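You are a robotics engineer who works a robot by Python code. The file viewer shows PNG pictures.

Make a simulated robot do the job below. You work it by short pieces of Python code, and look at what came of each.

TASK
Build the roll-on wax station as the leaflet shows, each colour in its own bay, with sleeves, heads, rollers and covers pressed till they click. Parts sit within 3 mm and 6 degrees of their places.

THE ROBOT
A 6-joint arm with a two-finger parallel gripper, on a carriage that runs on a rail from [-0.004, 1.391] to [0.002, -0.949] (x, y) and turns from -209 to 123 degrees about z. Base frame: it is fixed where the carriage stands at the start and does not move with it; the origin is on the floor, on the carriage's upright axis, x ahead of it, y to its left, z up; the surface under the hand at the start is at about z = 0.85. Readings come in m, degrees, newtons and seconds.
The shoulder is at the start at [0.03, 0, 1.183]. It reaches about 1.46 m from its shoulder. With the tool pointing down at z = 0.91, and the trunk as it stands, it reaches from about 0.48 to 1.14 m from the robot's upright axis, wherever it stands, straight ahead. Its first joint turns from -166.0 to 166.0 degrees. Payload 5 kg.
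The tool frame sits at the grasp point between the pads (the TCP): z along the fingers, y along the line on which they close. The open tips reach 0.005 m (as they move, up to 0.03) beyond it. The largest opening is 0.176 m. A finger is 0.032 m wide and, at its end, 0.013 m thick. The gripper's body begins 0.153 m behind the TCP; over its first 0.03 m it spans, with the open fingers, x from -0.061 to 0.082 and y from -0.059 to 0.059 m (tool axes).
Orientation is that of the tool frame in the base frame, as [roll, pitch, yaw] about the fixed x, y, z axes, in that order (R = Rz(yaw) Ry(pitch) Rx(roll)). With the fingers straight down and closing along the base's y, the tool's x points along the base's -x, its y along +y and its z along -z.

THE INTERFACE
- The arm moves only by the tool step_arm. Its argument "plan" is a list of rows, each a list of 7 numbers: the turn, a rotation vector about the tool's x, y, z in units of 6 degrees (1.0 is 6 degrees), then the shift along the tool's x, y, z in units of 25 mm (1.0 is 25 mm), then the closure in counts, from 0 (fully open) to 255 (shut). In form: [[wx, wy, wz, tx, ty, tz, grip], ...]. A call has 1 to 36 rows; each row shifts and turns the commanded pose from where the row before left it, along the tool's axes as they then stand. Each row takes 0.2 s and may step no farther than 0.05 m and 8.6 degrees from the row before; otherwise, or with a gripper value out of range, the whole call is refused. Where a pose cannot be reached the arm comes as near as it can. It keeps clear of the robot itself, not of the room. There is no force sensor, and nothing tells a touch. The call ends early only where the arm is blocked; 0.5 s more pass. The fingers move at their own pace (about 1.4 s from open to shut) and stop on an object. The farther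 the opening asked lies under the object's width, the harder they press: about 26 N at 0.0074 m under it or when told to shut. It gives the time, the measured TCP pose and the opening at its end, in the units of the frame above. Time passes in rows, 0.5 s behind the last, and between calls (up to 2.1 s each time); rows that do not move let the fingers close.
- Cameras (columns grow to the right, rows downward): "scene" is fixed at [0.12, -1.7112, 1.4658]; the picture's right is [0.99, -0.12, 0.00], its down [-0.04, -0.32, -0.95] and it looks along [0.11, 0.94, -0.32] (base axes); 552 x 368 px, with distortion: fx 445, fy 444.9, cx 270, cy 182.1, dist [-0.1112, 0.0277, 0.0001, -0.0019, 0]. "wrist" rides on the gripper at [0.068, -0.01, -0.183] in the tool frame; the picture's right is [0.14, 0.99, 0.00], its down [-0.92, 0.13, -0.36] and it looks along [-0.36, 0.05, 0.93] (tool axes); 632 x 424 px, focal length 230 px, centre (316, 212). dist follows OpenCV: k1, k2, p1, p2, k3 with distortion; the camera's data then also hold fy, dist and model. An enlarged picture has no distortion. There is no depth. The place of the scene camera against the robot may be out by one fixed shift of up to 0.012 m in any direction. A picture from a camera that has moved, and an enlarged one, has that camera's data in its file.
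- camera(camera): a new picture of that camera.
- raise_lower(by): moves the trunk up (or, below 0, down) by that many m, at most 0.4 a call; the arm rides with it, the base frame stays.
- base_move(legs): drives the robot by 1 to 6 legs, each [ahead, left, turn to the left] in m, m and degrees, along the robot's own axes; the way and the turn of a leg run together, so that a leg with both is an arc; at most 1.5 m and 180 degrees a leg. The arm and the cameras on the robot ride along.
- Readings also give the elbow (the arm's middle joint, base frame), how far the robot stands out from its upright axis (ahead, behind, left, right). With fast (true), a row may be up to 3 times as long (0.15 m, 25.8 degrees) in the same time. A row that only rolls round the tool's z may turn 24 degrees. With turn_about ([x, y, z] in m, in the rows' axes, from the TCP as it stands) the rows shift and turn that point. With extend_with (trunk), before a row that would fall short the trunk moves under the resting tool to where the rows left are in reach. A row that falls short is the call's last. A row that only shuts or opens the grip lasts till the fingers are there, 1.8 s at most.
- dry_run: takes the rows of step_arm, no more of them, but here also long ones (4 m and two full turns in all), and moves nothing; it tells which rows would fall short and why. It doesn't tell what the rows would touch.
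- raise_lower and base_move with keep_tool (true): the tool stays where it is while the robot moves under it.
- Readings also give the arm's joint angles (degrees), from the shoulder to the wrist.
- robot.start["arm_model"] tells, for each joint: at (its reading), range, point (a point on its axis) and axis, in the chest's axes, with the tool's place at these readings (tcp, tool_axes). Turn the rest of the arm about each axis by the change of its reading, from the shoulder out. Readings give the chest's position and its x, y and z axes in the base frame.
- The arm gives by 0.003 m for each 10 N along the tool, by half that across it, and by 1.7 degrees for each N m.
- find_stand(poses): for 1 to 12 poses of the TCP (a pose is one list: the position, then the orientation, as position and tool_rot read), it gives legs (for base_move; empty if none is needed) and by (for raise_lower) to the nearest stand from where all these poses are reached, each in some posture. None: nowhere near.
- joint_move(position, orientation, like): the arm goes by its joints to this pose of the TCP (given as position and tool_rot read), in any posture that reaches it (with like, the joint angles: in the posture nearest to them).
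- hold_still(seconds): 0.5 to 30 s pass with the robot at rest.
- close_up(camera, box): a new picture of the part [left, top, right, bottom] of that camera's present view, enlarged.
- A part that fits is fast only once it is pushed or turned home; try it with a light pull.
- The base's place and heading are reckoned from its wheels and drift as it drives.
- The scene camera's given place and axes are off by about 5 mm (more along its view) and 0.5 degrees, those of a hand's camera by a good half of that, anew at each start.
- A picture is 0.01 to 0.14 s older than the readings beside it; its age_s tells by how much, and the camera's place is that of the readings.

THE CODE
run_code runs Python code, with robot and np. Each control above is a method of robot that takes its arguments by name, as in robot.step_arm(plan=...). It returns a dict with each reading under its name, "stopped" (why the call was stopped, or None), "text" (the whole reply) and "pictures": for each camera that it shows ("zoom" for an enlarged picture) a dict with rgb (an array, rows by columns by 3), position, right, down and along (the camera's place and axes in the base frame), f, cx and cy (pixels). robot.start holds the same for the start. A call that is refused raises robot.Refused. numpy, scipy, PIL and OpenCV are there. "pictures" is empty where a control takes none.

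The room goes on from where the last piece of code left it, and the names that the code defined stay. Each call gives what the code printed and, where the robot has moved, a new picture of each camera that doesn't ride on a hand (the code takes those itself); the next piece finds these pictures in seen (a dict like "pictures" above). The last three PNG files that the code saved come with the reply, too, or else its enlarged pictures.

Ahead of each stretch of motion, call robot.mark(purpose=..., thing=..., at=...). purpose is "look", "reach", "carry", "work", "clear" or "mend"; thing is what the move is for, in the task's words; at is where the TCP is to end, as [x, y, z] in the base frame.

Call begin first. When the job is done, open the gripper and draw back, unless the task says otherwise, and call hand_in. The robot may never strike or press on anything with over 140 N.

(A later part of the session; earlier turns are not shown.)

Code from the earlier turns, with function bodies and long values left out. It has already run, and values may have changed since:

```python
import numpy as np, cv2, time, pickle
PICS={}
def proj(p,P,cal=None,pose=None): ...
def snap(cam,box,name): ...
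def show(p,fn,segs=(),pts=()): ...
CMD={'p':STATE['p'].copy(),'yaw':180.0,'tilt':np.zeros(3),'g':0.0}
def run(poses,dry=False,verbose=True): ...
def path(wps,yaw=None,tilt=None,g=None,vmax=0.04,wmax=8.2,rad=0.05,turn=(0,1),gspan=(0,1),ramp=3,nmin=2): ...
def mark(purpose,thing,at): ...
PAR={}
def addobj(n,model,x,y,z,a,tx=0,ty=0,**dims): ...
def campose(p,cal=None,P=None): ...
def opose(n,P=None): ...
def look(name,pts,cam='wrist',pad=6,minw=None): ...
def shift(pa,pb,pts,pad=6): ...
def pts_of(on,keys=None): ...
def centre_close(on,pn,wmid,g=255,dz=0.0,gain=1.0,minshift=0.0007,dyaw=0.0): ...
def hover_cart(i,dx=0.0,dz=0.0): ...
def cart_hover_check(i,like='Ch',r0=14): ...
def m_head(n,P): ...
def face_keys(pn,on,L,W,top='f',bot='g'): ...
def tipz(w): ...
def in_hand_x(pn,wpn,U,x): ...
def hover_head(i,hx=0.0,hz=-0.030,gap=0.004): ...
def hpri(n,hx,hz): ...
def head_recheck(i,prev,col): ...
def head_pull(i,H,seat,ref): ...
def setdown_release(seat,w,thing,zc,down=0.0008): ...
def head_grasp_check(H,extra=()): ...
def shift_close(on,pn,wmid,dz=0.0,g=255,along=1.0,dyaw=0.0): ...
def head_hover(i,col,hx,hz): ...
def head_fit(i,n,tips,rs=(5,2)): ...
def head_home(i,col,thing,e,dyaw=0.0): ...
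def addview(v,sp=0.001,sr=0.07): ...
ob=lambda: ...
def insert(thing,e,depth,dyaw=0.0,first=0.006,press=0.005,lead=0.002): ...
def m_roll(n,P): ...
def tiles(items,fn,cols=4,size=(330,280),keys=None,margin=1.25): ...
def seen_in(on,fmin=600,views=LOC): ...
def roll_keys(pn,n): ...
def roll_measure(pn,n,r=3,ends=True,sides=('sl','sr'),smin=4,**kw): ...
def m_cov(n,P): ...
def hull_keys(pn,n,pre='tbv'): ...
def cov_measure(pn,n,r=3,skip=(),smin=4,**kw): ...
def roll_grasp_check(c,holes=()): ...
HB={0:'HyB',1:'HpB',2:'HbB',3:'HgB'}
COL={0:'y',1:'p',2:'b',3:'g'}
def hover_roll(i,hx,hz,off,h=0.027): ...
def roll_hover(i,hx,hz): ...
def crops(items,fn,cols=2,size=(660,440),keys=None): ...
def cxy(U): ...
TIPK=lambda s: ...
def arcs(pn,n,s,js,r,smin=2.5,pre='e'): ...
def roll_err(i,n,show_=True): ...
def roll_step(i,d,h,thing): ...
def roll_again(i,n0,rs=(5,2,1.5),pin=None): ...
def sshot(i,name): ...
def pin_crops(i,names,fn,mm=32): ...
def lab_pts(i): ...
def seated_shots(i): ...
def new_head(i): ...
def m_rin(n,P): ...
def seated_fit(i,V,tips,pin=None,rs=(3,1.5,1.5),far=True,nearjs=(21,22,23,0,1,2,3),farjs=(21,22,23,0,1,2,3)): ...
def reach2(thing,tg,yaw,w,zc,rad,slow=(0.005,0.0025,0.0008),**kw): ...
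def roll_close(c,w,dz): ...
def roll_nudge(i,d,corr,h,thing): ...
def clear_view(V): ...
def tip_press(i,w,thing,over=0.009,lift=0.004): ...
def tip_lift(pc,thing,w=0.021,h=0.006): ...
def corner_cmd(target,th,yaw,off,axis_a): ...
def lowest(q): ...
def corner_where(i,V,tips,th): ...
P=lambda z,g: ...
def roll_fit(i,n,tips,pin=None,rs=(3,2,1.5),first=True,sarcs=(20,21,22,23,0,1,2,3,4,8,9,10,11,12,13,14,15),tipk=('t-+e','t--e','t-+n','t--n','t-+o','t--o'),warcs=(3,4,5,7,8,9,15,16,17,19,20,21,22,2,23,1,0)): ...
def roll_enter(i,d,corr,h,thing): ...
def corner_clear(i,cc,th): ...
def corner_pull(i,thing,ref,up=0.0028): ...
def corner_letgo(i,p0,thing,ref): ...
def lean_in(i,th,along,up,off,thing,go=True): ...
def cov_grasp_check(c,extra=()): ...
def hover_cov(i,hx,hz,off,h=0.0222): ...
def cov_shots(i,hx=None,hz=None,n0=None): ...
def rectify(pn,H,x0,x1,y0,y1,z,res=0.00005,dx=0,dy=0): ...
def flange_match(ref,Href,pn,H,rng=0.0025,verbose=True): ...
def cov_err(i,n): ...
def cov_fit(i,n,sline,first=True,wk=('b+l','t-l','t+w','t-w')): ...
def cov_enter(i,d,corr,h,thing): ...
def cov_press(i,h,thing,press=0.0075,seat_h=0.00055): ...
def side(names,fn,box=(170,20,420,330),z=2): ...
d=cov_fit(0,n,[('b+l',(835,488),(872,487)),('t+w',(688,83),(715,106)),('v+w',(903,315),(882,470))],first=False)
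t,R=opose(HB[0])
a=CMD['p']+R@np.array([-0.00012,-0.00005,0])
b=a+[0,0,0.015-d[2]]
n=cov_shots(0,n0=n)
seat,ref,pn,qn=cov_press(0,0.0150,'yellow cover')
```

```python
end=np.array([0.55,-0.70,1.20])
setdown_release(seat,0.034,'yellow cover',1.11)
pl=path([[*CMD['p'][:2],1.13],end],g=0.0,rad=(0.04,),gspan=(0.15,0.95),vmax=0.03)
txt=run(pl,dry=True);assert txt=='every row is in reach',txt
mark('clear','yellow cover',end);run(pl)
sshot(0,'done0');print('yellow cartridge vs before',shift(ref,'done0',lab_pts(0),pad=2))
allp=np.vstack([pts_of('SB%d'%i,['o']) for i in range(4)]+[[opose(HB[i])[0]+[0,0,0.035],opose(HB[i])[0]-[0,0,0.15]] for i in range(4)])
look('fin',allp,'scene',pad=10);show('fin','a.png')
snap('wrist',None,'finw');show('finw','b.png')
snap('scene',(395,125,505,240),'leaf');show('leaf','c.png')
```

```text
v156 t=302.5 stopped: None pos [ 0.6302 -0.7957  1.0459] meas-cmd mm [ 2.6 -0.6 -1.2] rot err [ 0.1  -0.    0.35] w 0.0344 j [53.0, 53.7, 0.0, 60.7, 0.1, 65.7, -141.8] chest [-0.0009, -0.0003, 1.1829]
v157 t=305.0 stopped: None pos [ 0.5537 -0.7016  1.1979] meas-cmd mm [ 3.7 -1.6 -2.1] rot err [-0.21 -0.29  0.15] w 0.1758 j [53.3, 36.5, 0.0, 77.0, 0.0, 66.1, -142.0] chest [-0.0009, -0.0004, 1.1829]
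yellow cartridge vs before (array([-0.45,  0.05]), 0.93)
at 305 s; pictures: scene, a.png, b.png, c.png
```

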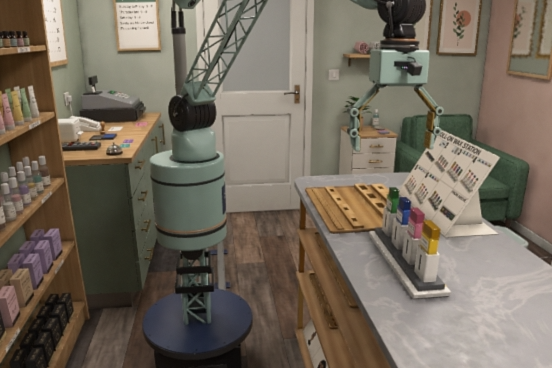

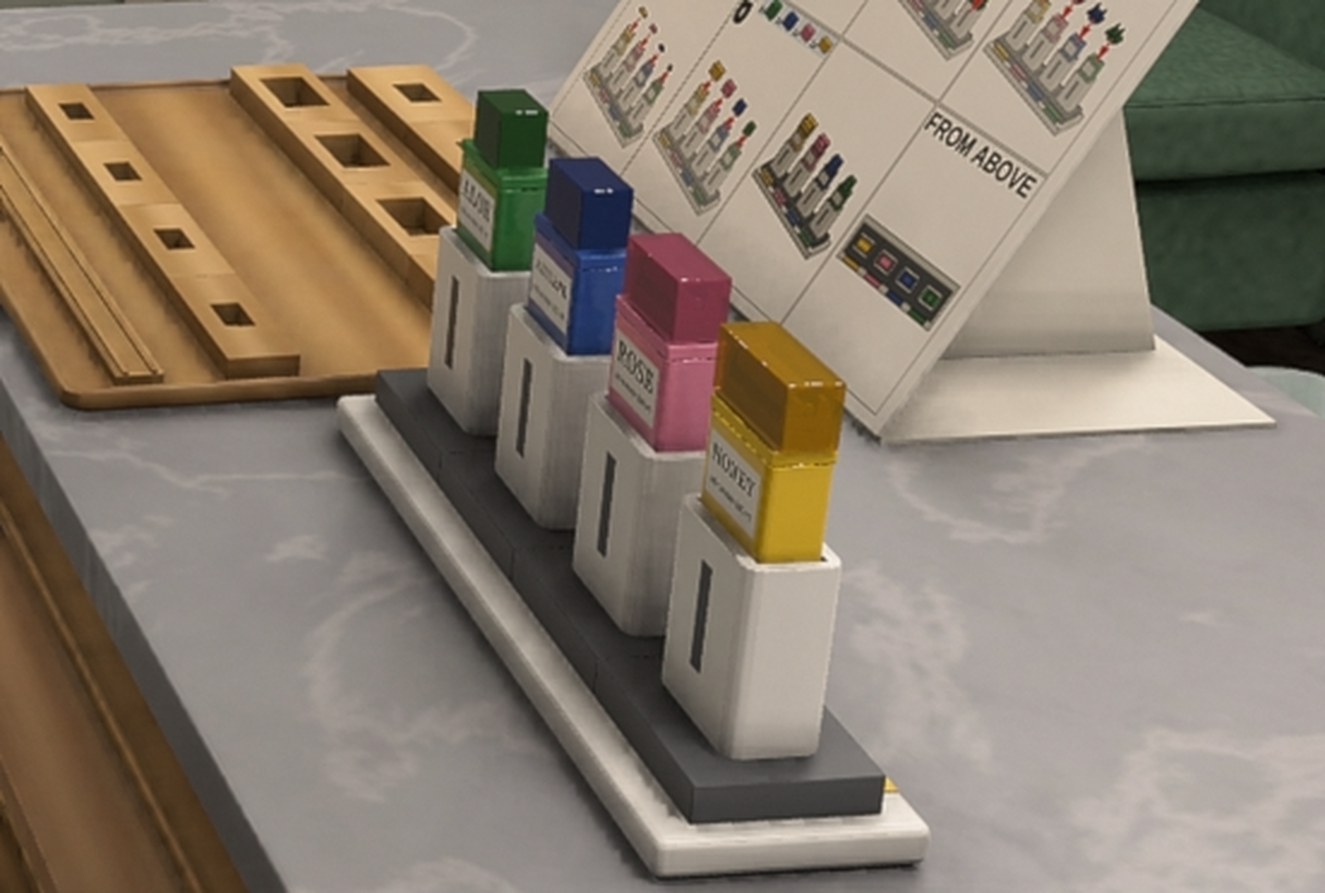

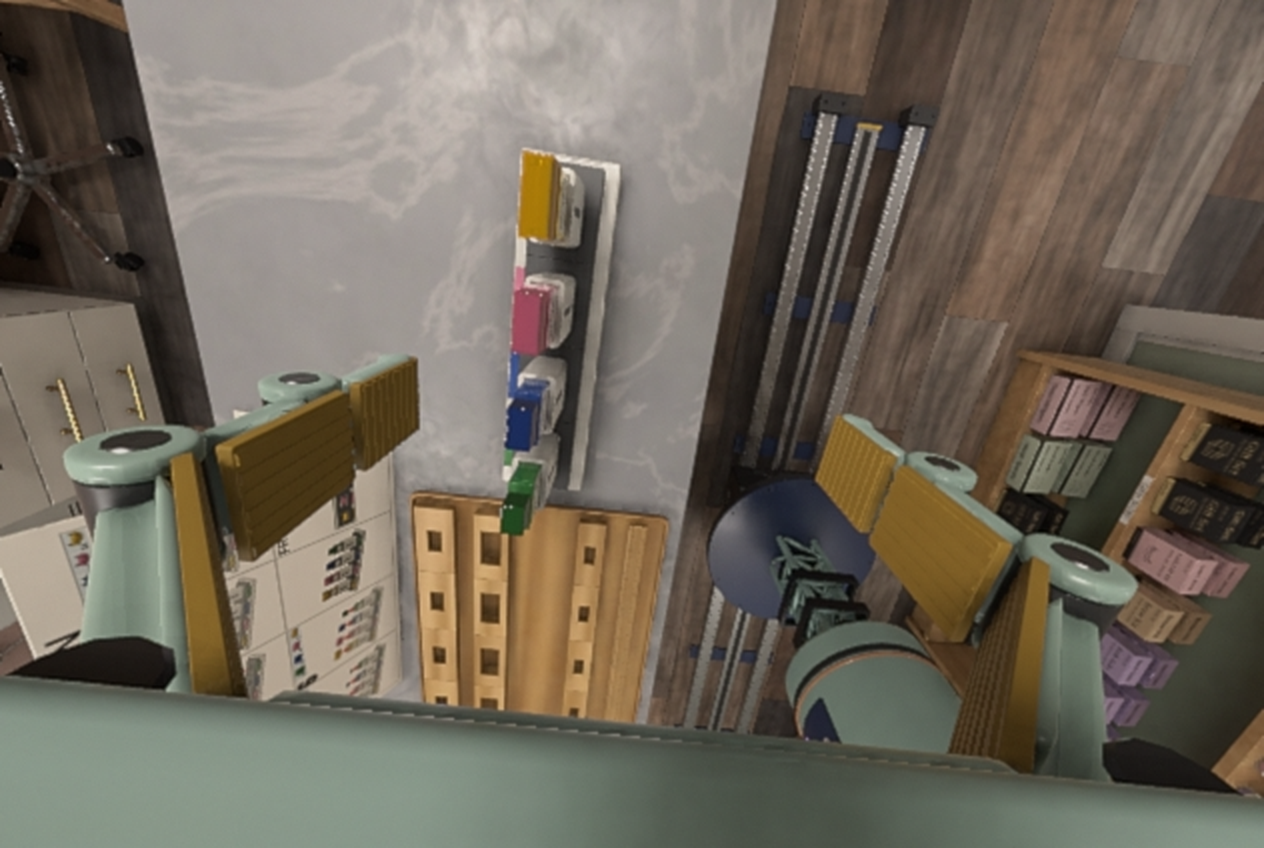

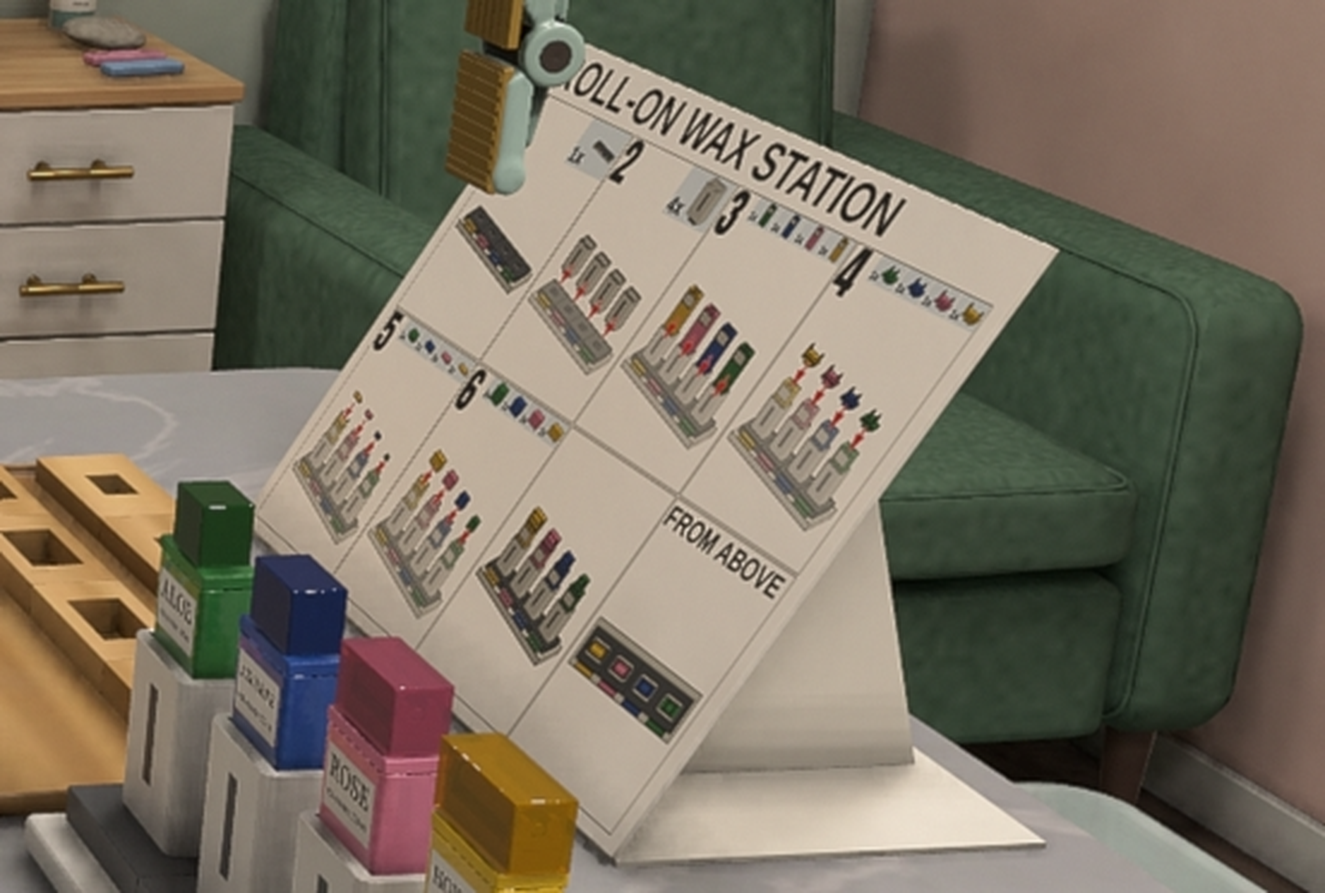

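```python
items=[]
for i in(3,2,1,0):
    H=HB[i];t,R=opose(H);nn='V%sF'%COL[i];addobj(nn,m_cov,t[0],t[1],t[2]+0.00055+PAR['V.H'],PAR[H+'.a'])
    look('F%d'%i,np.r_[pts_of(nn,['t']),pts_of('SB%d'%i,['o'])],'scene',minw=56,pad=2)
    items.append(('F%d'%i,[nn,'SB%d'%i,H],t+[0,0,-0.008],150,['t+','t-','b+','b-','v+','v-','o','f-l']))
    s,Q=opose('SB%d'%i);print(COL[i],'head minus sleeve mm',np.round(1000*Q.T@(t-s),1),'yaw diff %.2f'%((PAR[H+'.a']-PAR['SB%d.a'%i]+90)%180-90))
crops(items,'a.png')
# earlier full wrist pictures that see the +x side of the station
c=[]
for k,p in PICS.items():
    if p.cam=='wrist' and p.rgb.shape[1]==632 and abs(p.f-230)<20:
        C,R=campose(p);q=opose('SB3')[0];z=(q-C)@R[:,2]
        if C[0]>0.69 and z>0.05:
            u=proj(p,q[None])[0]
            if 0<u[0]<632 and 0<u[1]<350:c.append((k,np.round(C,2).tolist(),np.round(u).tolist()))
print(c)
```

```text
g head minus sleeve mm [ 0.  -0.5 42.4] yaw diff -0.57
b head minus sleeve mm [-0.2  0.  42.3] yaw diff 0.06
p head minus sleeve mm [-0.2 -0.6 42.3] yaw diff 0.29
y head minus sleeve mm [-1.   0.5 42.5] yaw diff 0.47
[('w1', [0.77, -0.21, 1.25], [214.0, 317.0]), ('w10', [0.79, -0.45, 1.13], [586.0, 16.0]), ('w50', [0.71, -0.46, 1.14], [163.0, 77.0])]
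at 305 s; pictures: a.png
```

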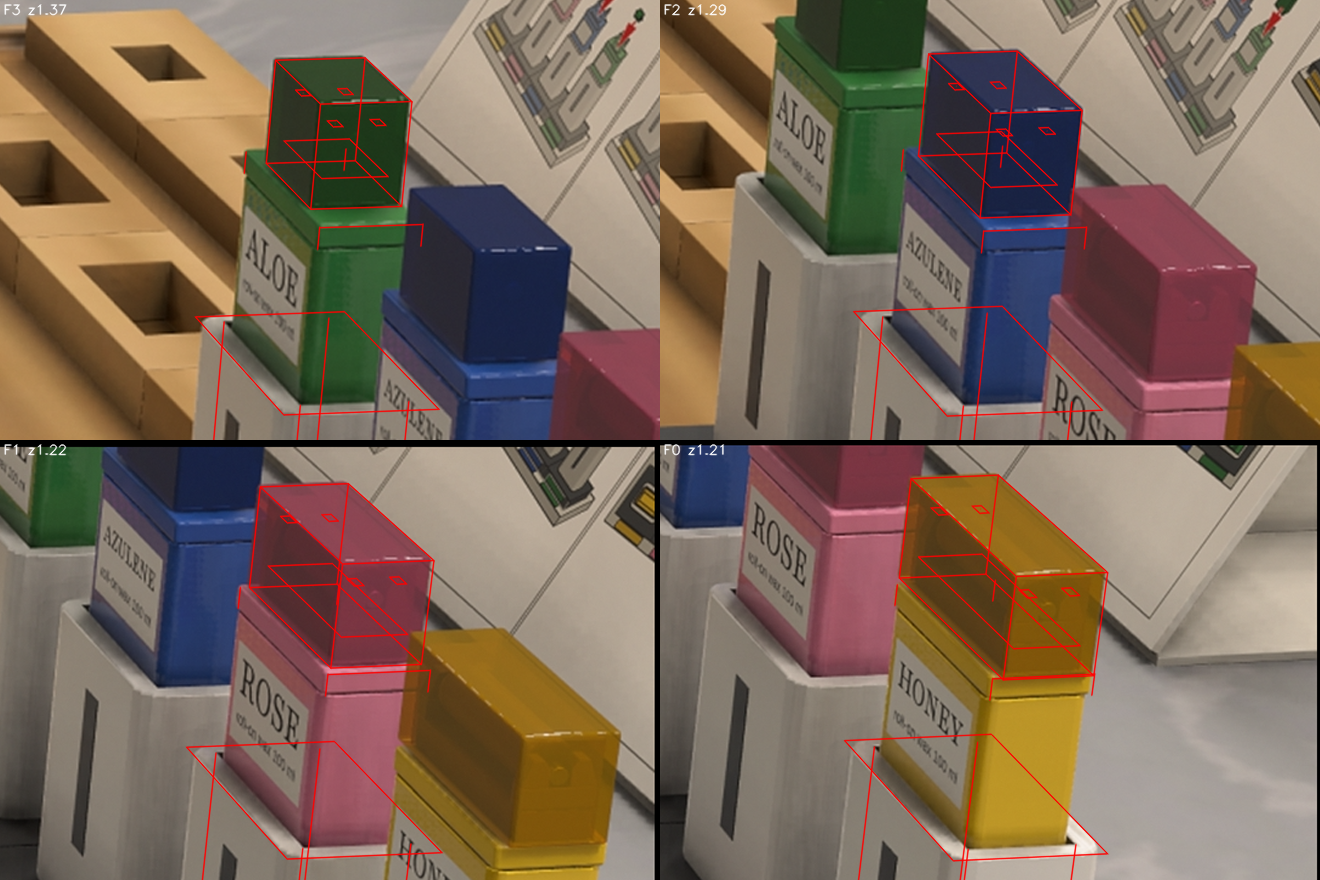

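```python
show('w50','a.png');show('w10','b.png')
c=[]
for k,p in PICS.items():
    if p.cam=='wrist' and abs(p.f-230)<20:
        C,R=campose(p);c.append((k,np.round(C,2).tolist()))
print(c[:45]);show('w1','c.png')
```

```text
[('w1', [0.77, -0.21, 1.25]), ('w0', [0.53, -0.07, 1.39]), ('w2', [0.77, -0.21, 1.13]), ('w3', [0.77, -0.21, 1.13]), ('w4', [0.64, -0.6, 1.17]), ('w5', [0.64, -0.6, 1.16]), ('w7', [0.64, -0.6, 1.14]), ('w10', [0.79, -0.45, 1.13]), ('w12', [0.64, -0.69, 1.16]), ('w17', [0.72, -0.13, 1.12]), ('w19', [0.64, -0.78, 1.16]), ('w20', [0.63, -0.78, 1.15]), ('w25', [0.79, -0.0, 1.12]), ('w27', [0.64, -0.87, 1.16]), ('w32', [0.59, 0.02, 1.13]), ('w34', [0.64, -0.6, 1.25]), ('w38', [0.82, -0.73, 1.13]), ('w40', [0.64, -0.69, 1.25]), ('w44', [0.69, 0.0, 1.13]), ('w46', [0.64, -0.78, 1.25]), ('w50', [0.71, -0.46, 1.14]), ('w52', [0.64, -0.87, 1.25]), ('w56', [0.52, -0.58, 1.08]), ('w58', [0.64, -0.6, 1.23]), ('w59', [0.64, -0.6, 1.23]), ('w64', [0.58, -0.15, 1.09]), ('w66', [0.64, -0.69, 1.23]), ('w71', [0.43, -0.64, 1.08]), ('w73', [0.64, -0.78, 1.23]), ('w78', [0.65, -0.05, 1.08]), ('w80', [0.64, -0.87, 1.23]), ('w84', [0.64, -0.87, 1.21]), ('w85', [0.52, -0.45, 1.08]), ('w87', [0.64, -0.87, 1.24]), ('w88', [0.64, -0.87, 1.24]), ('w89', [0.64, -0.87, 1.23]), ('w90', [0.64, -0.87, 1.23]), ('w95', [0.64, -0.87, 1.22]), ('w96', [0.52, -0.34, 1.08]), ('w98', [0.64, -0.77, 1.24]), ('w99', [0.64, -0.77, 1.23]), ('w100', [0.64, -0.77, 1.23]), ('w101', [0.64, -0.77, 1.23]), ('w102', [0.64, -0.77, 1.23]), ('w103', [0.64, -0.77, 1.24])]
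at 305 s; pictures: a.png, b.png, c.png
```

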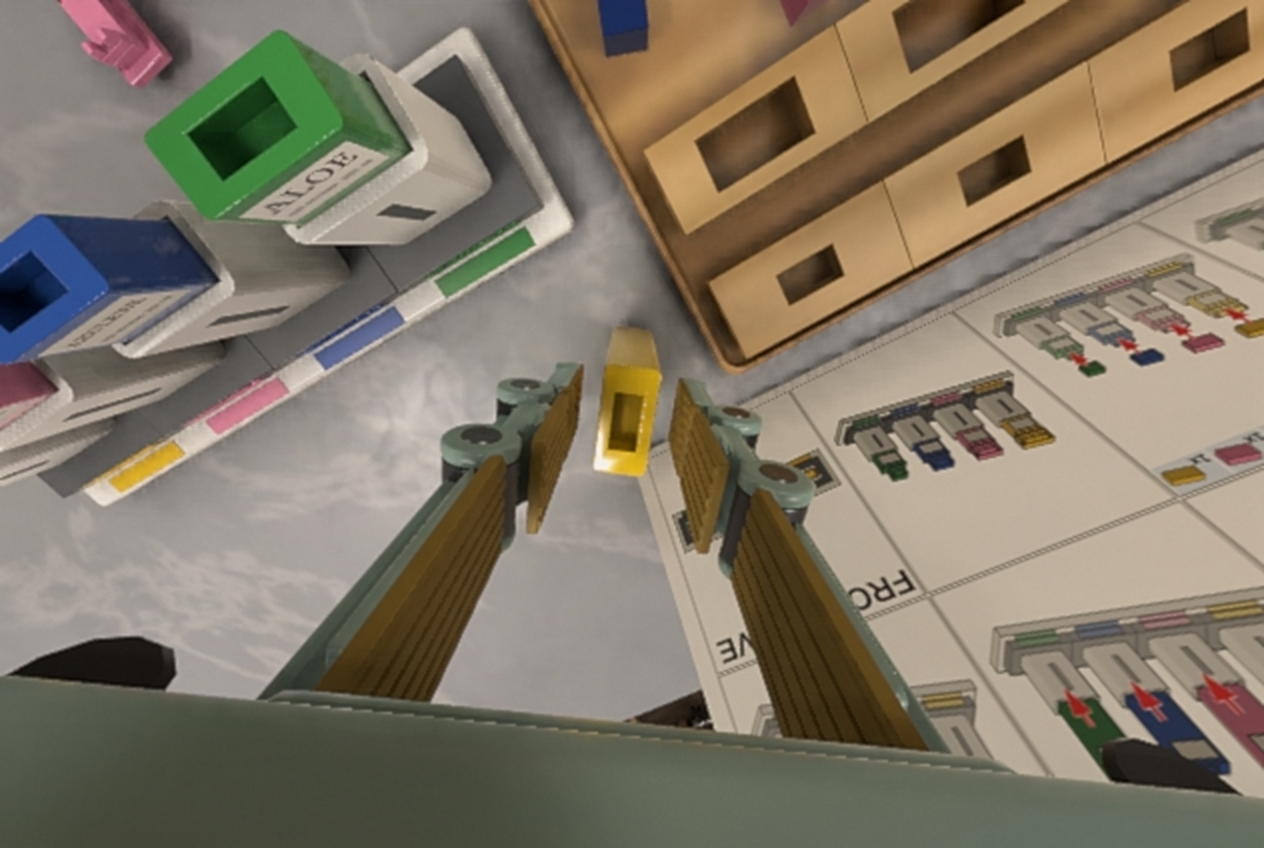

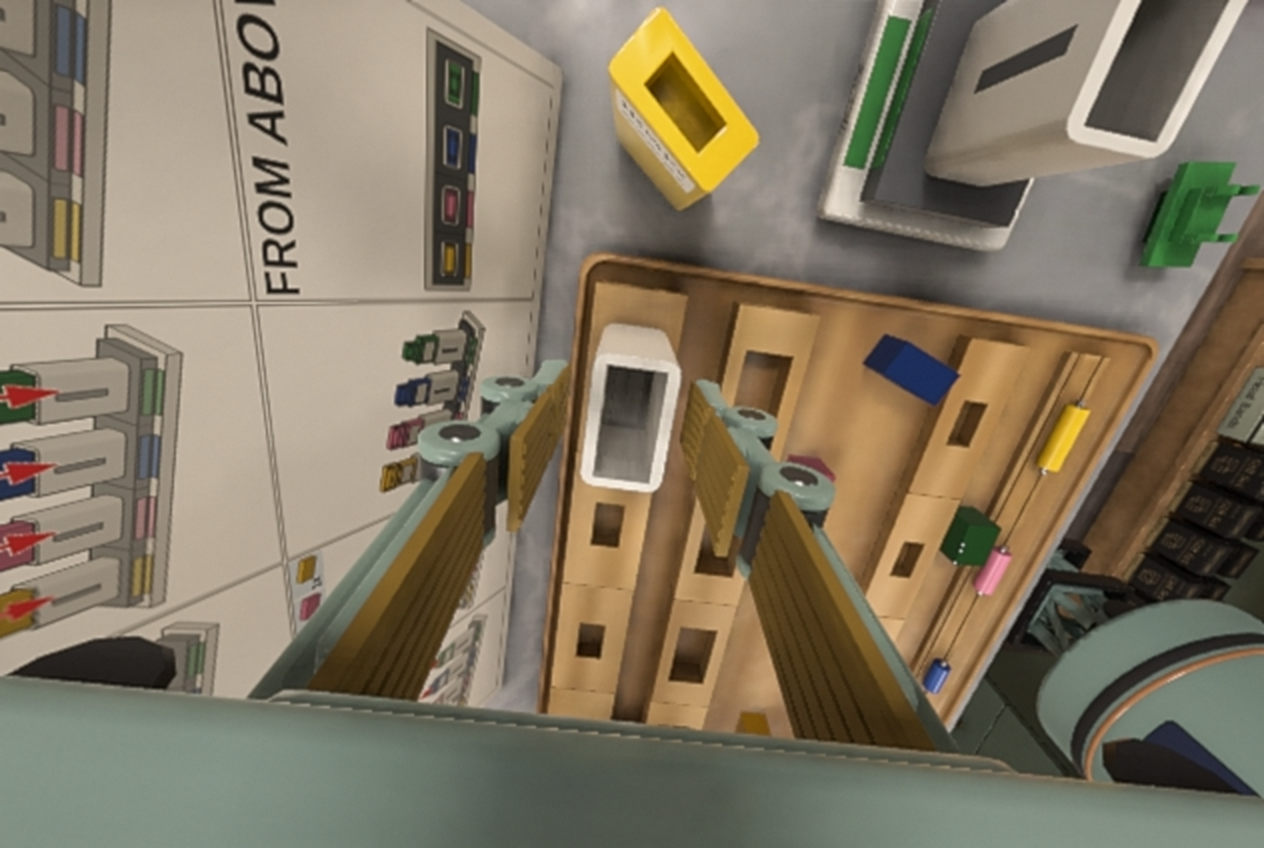

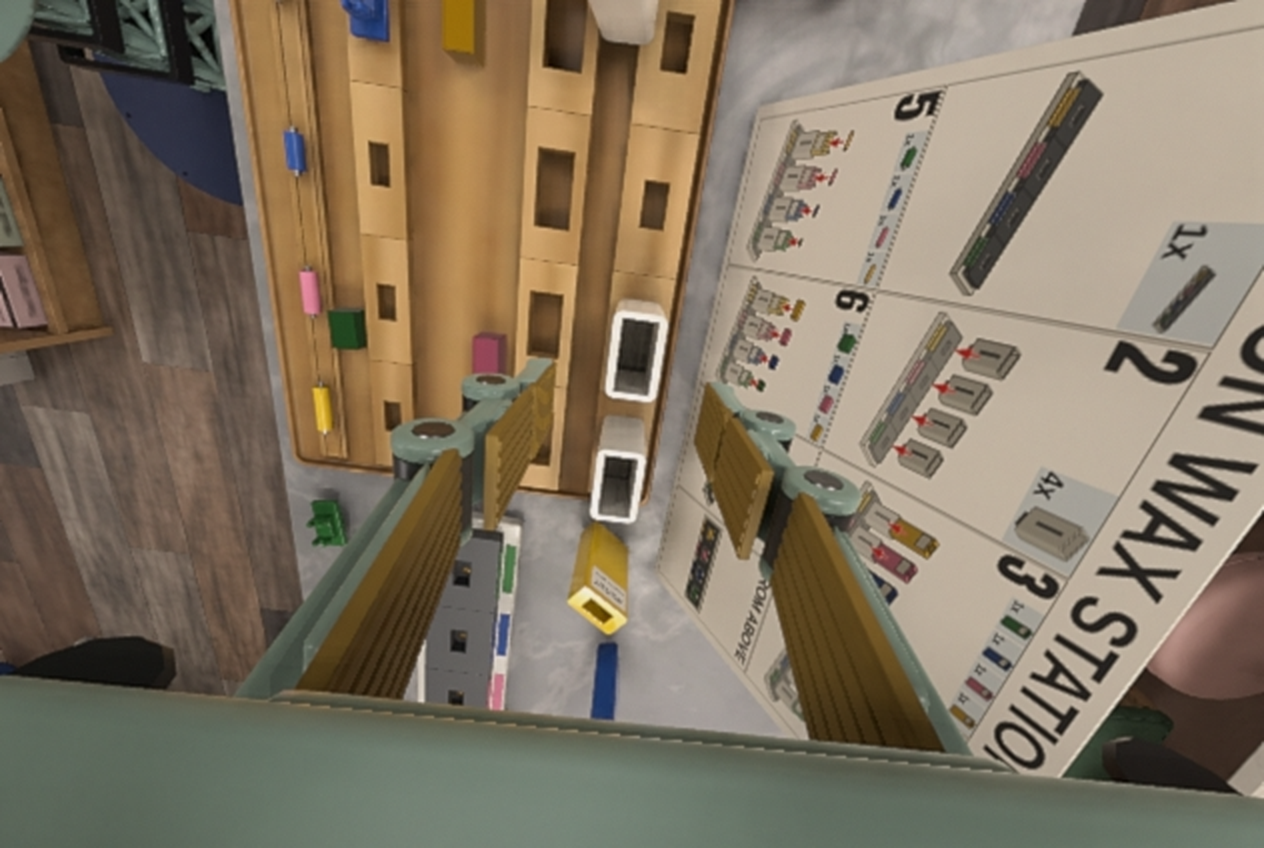

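Request:
hand_in()

```text
Handed in.
```

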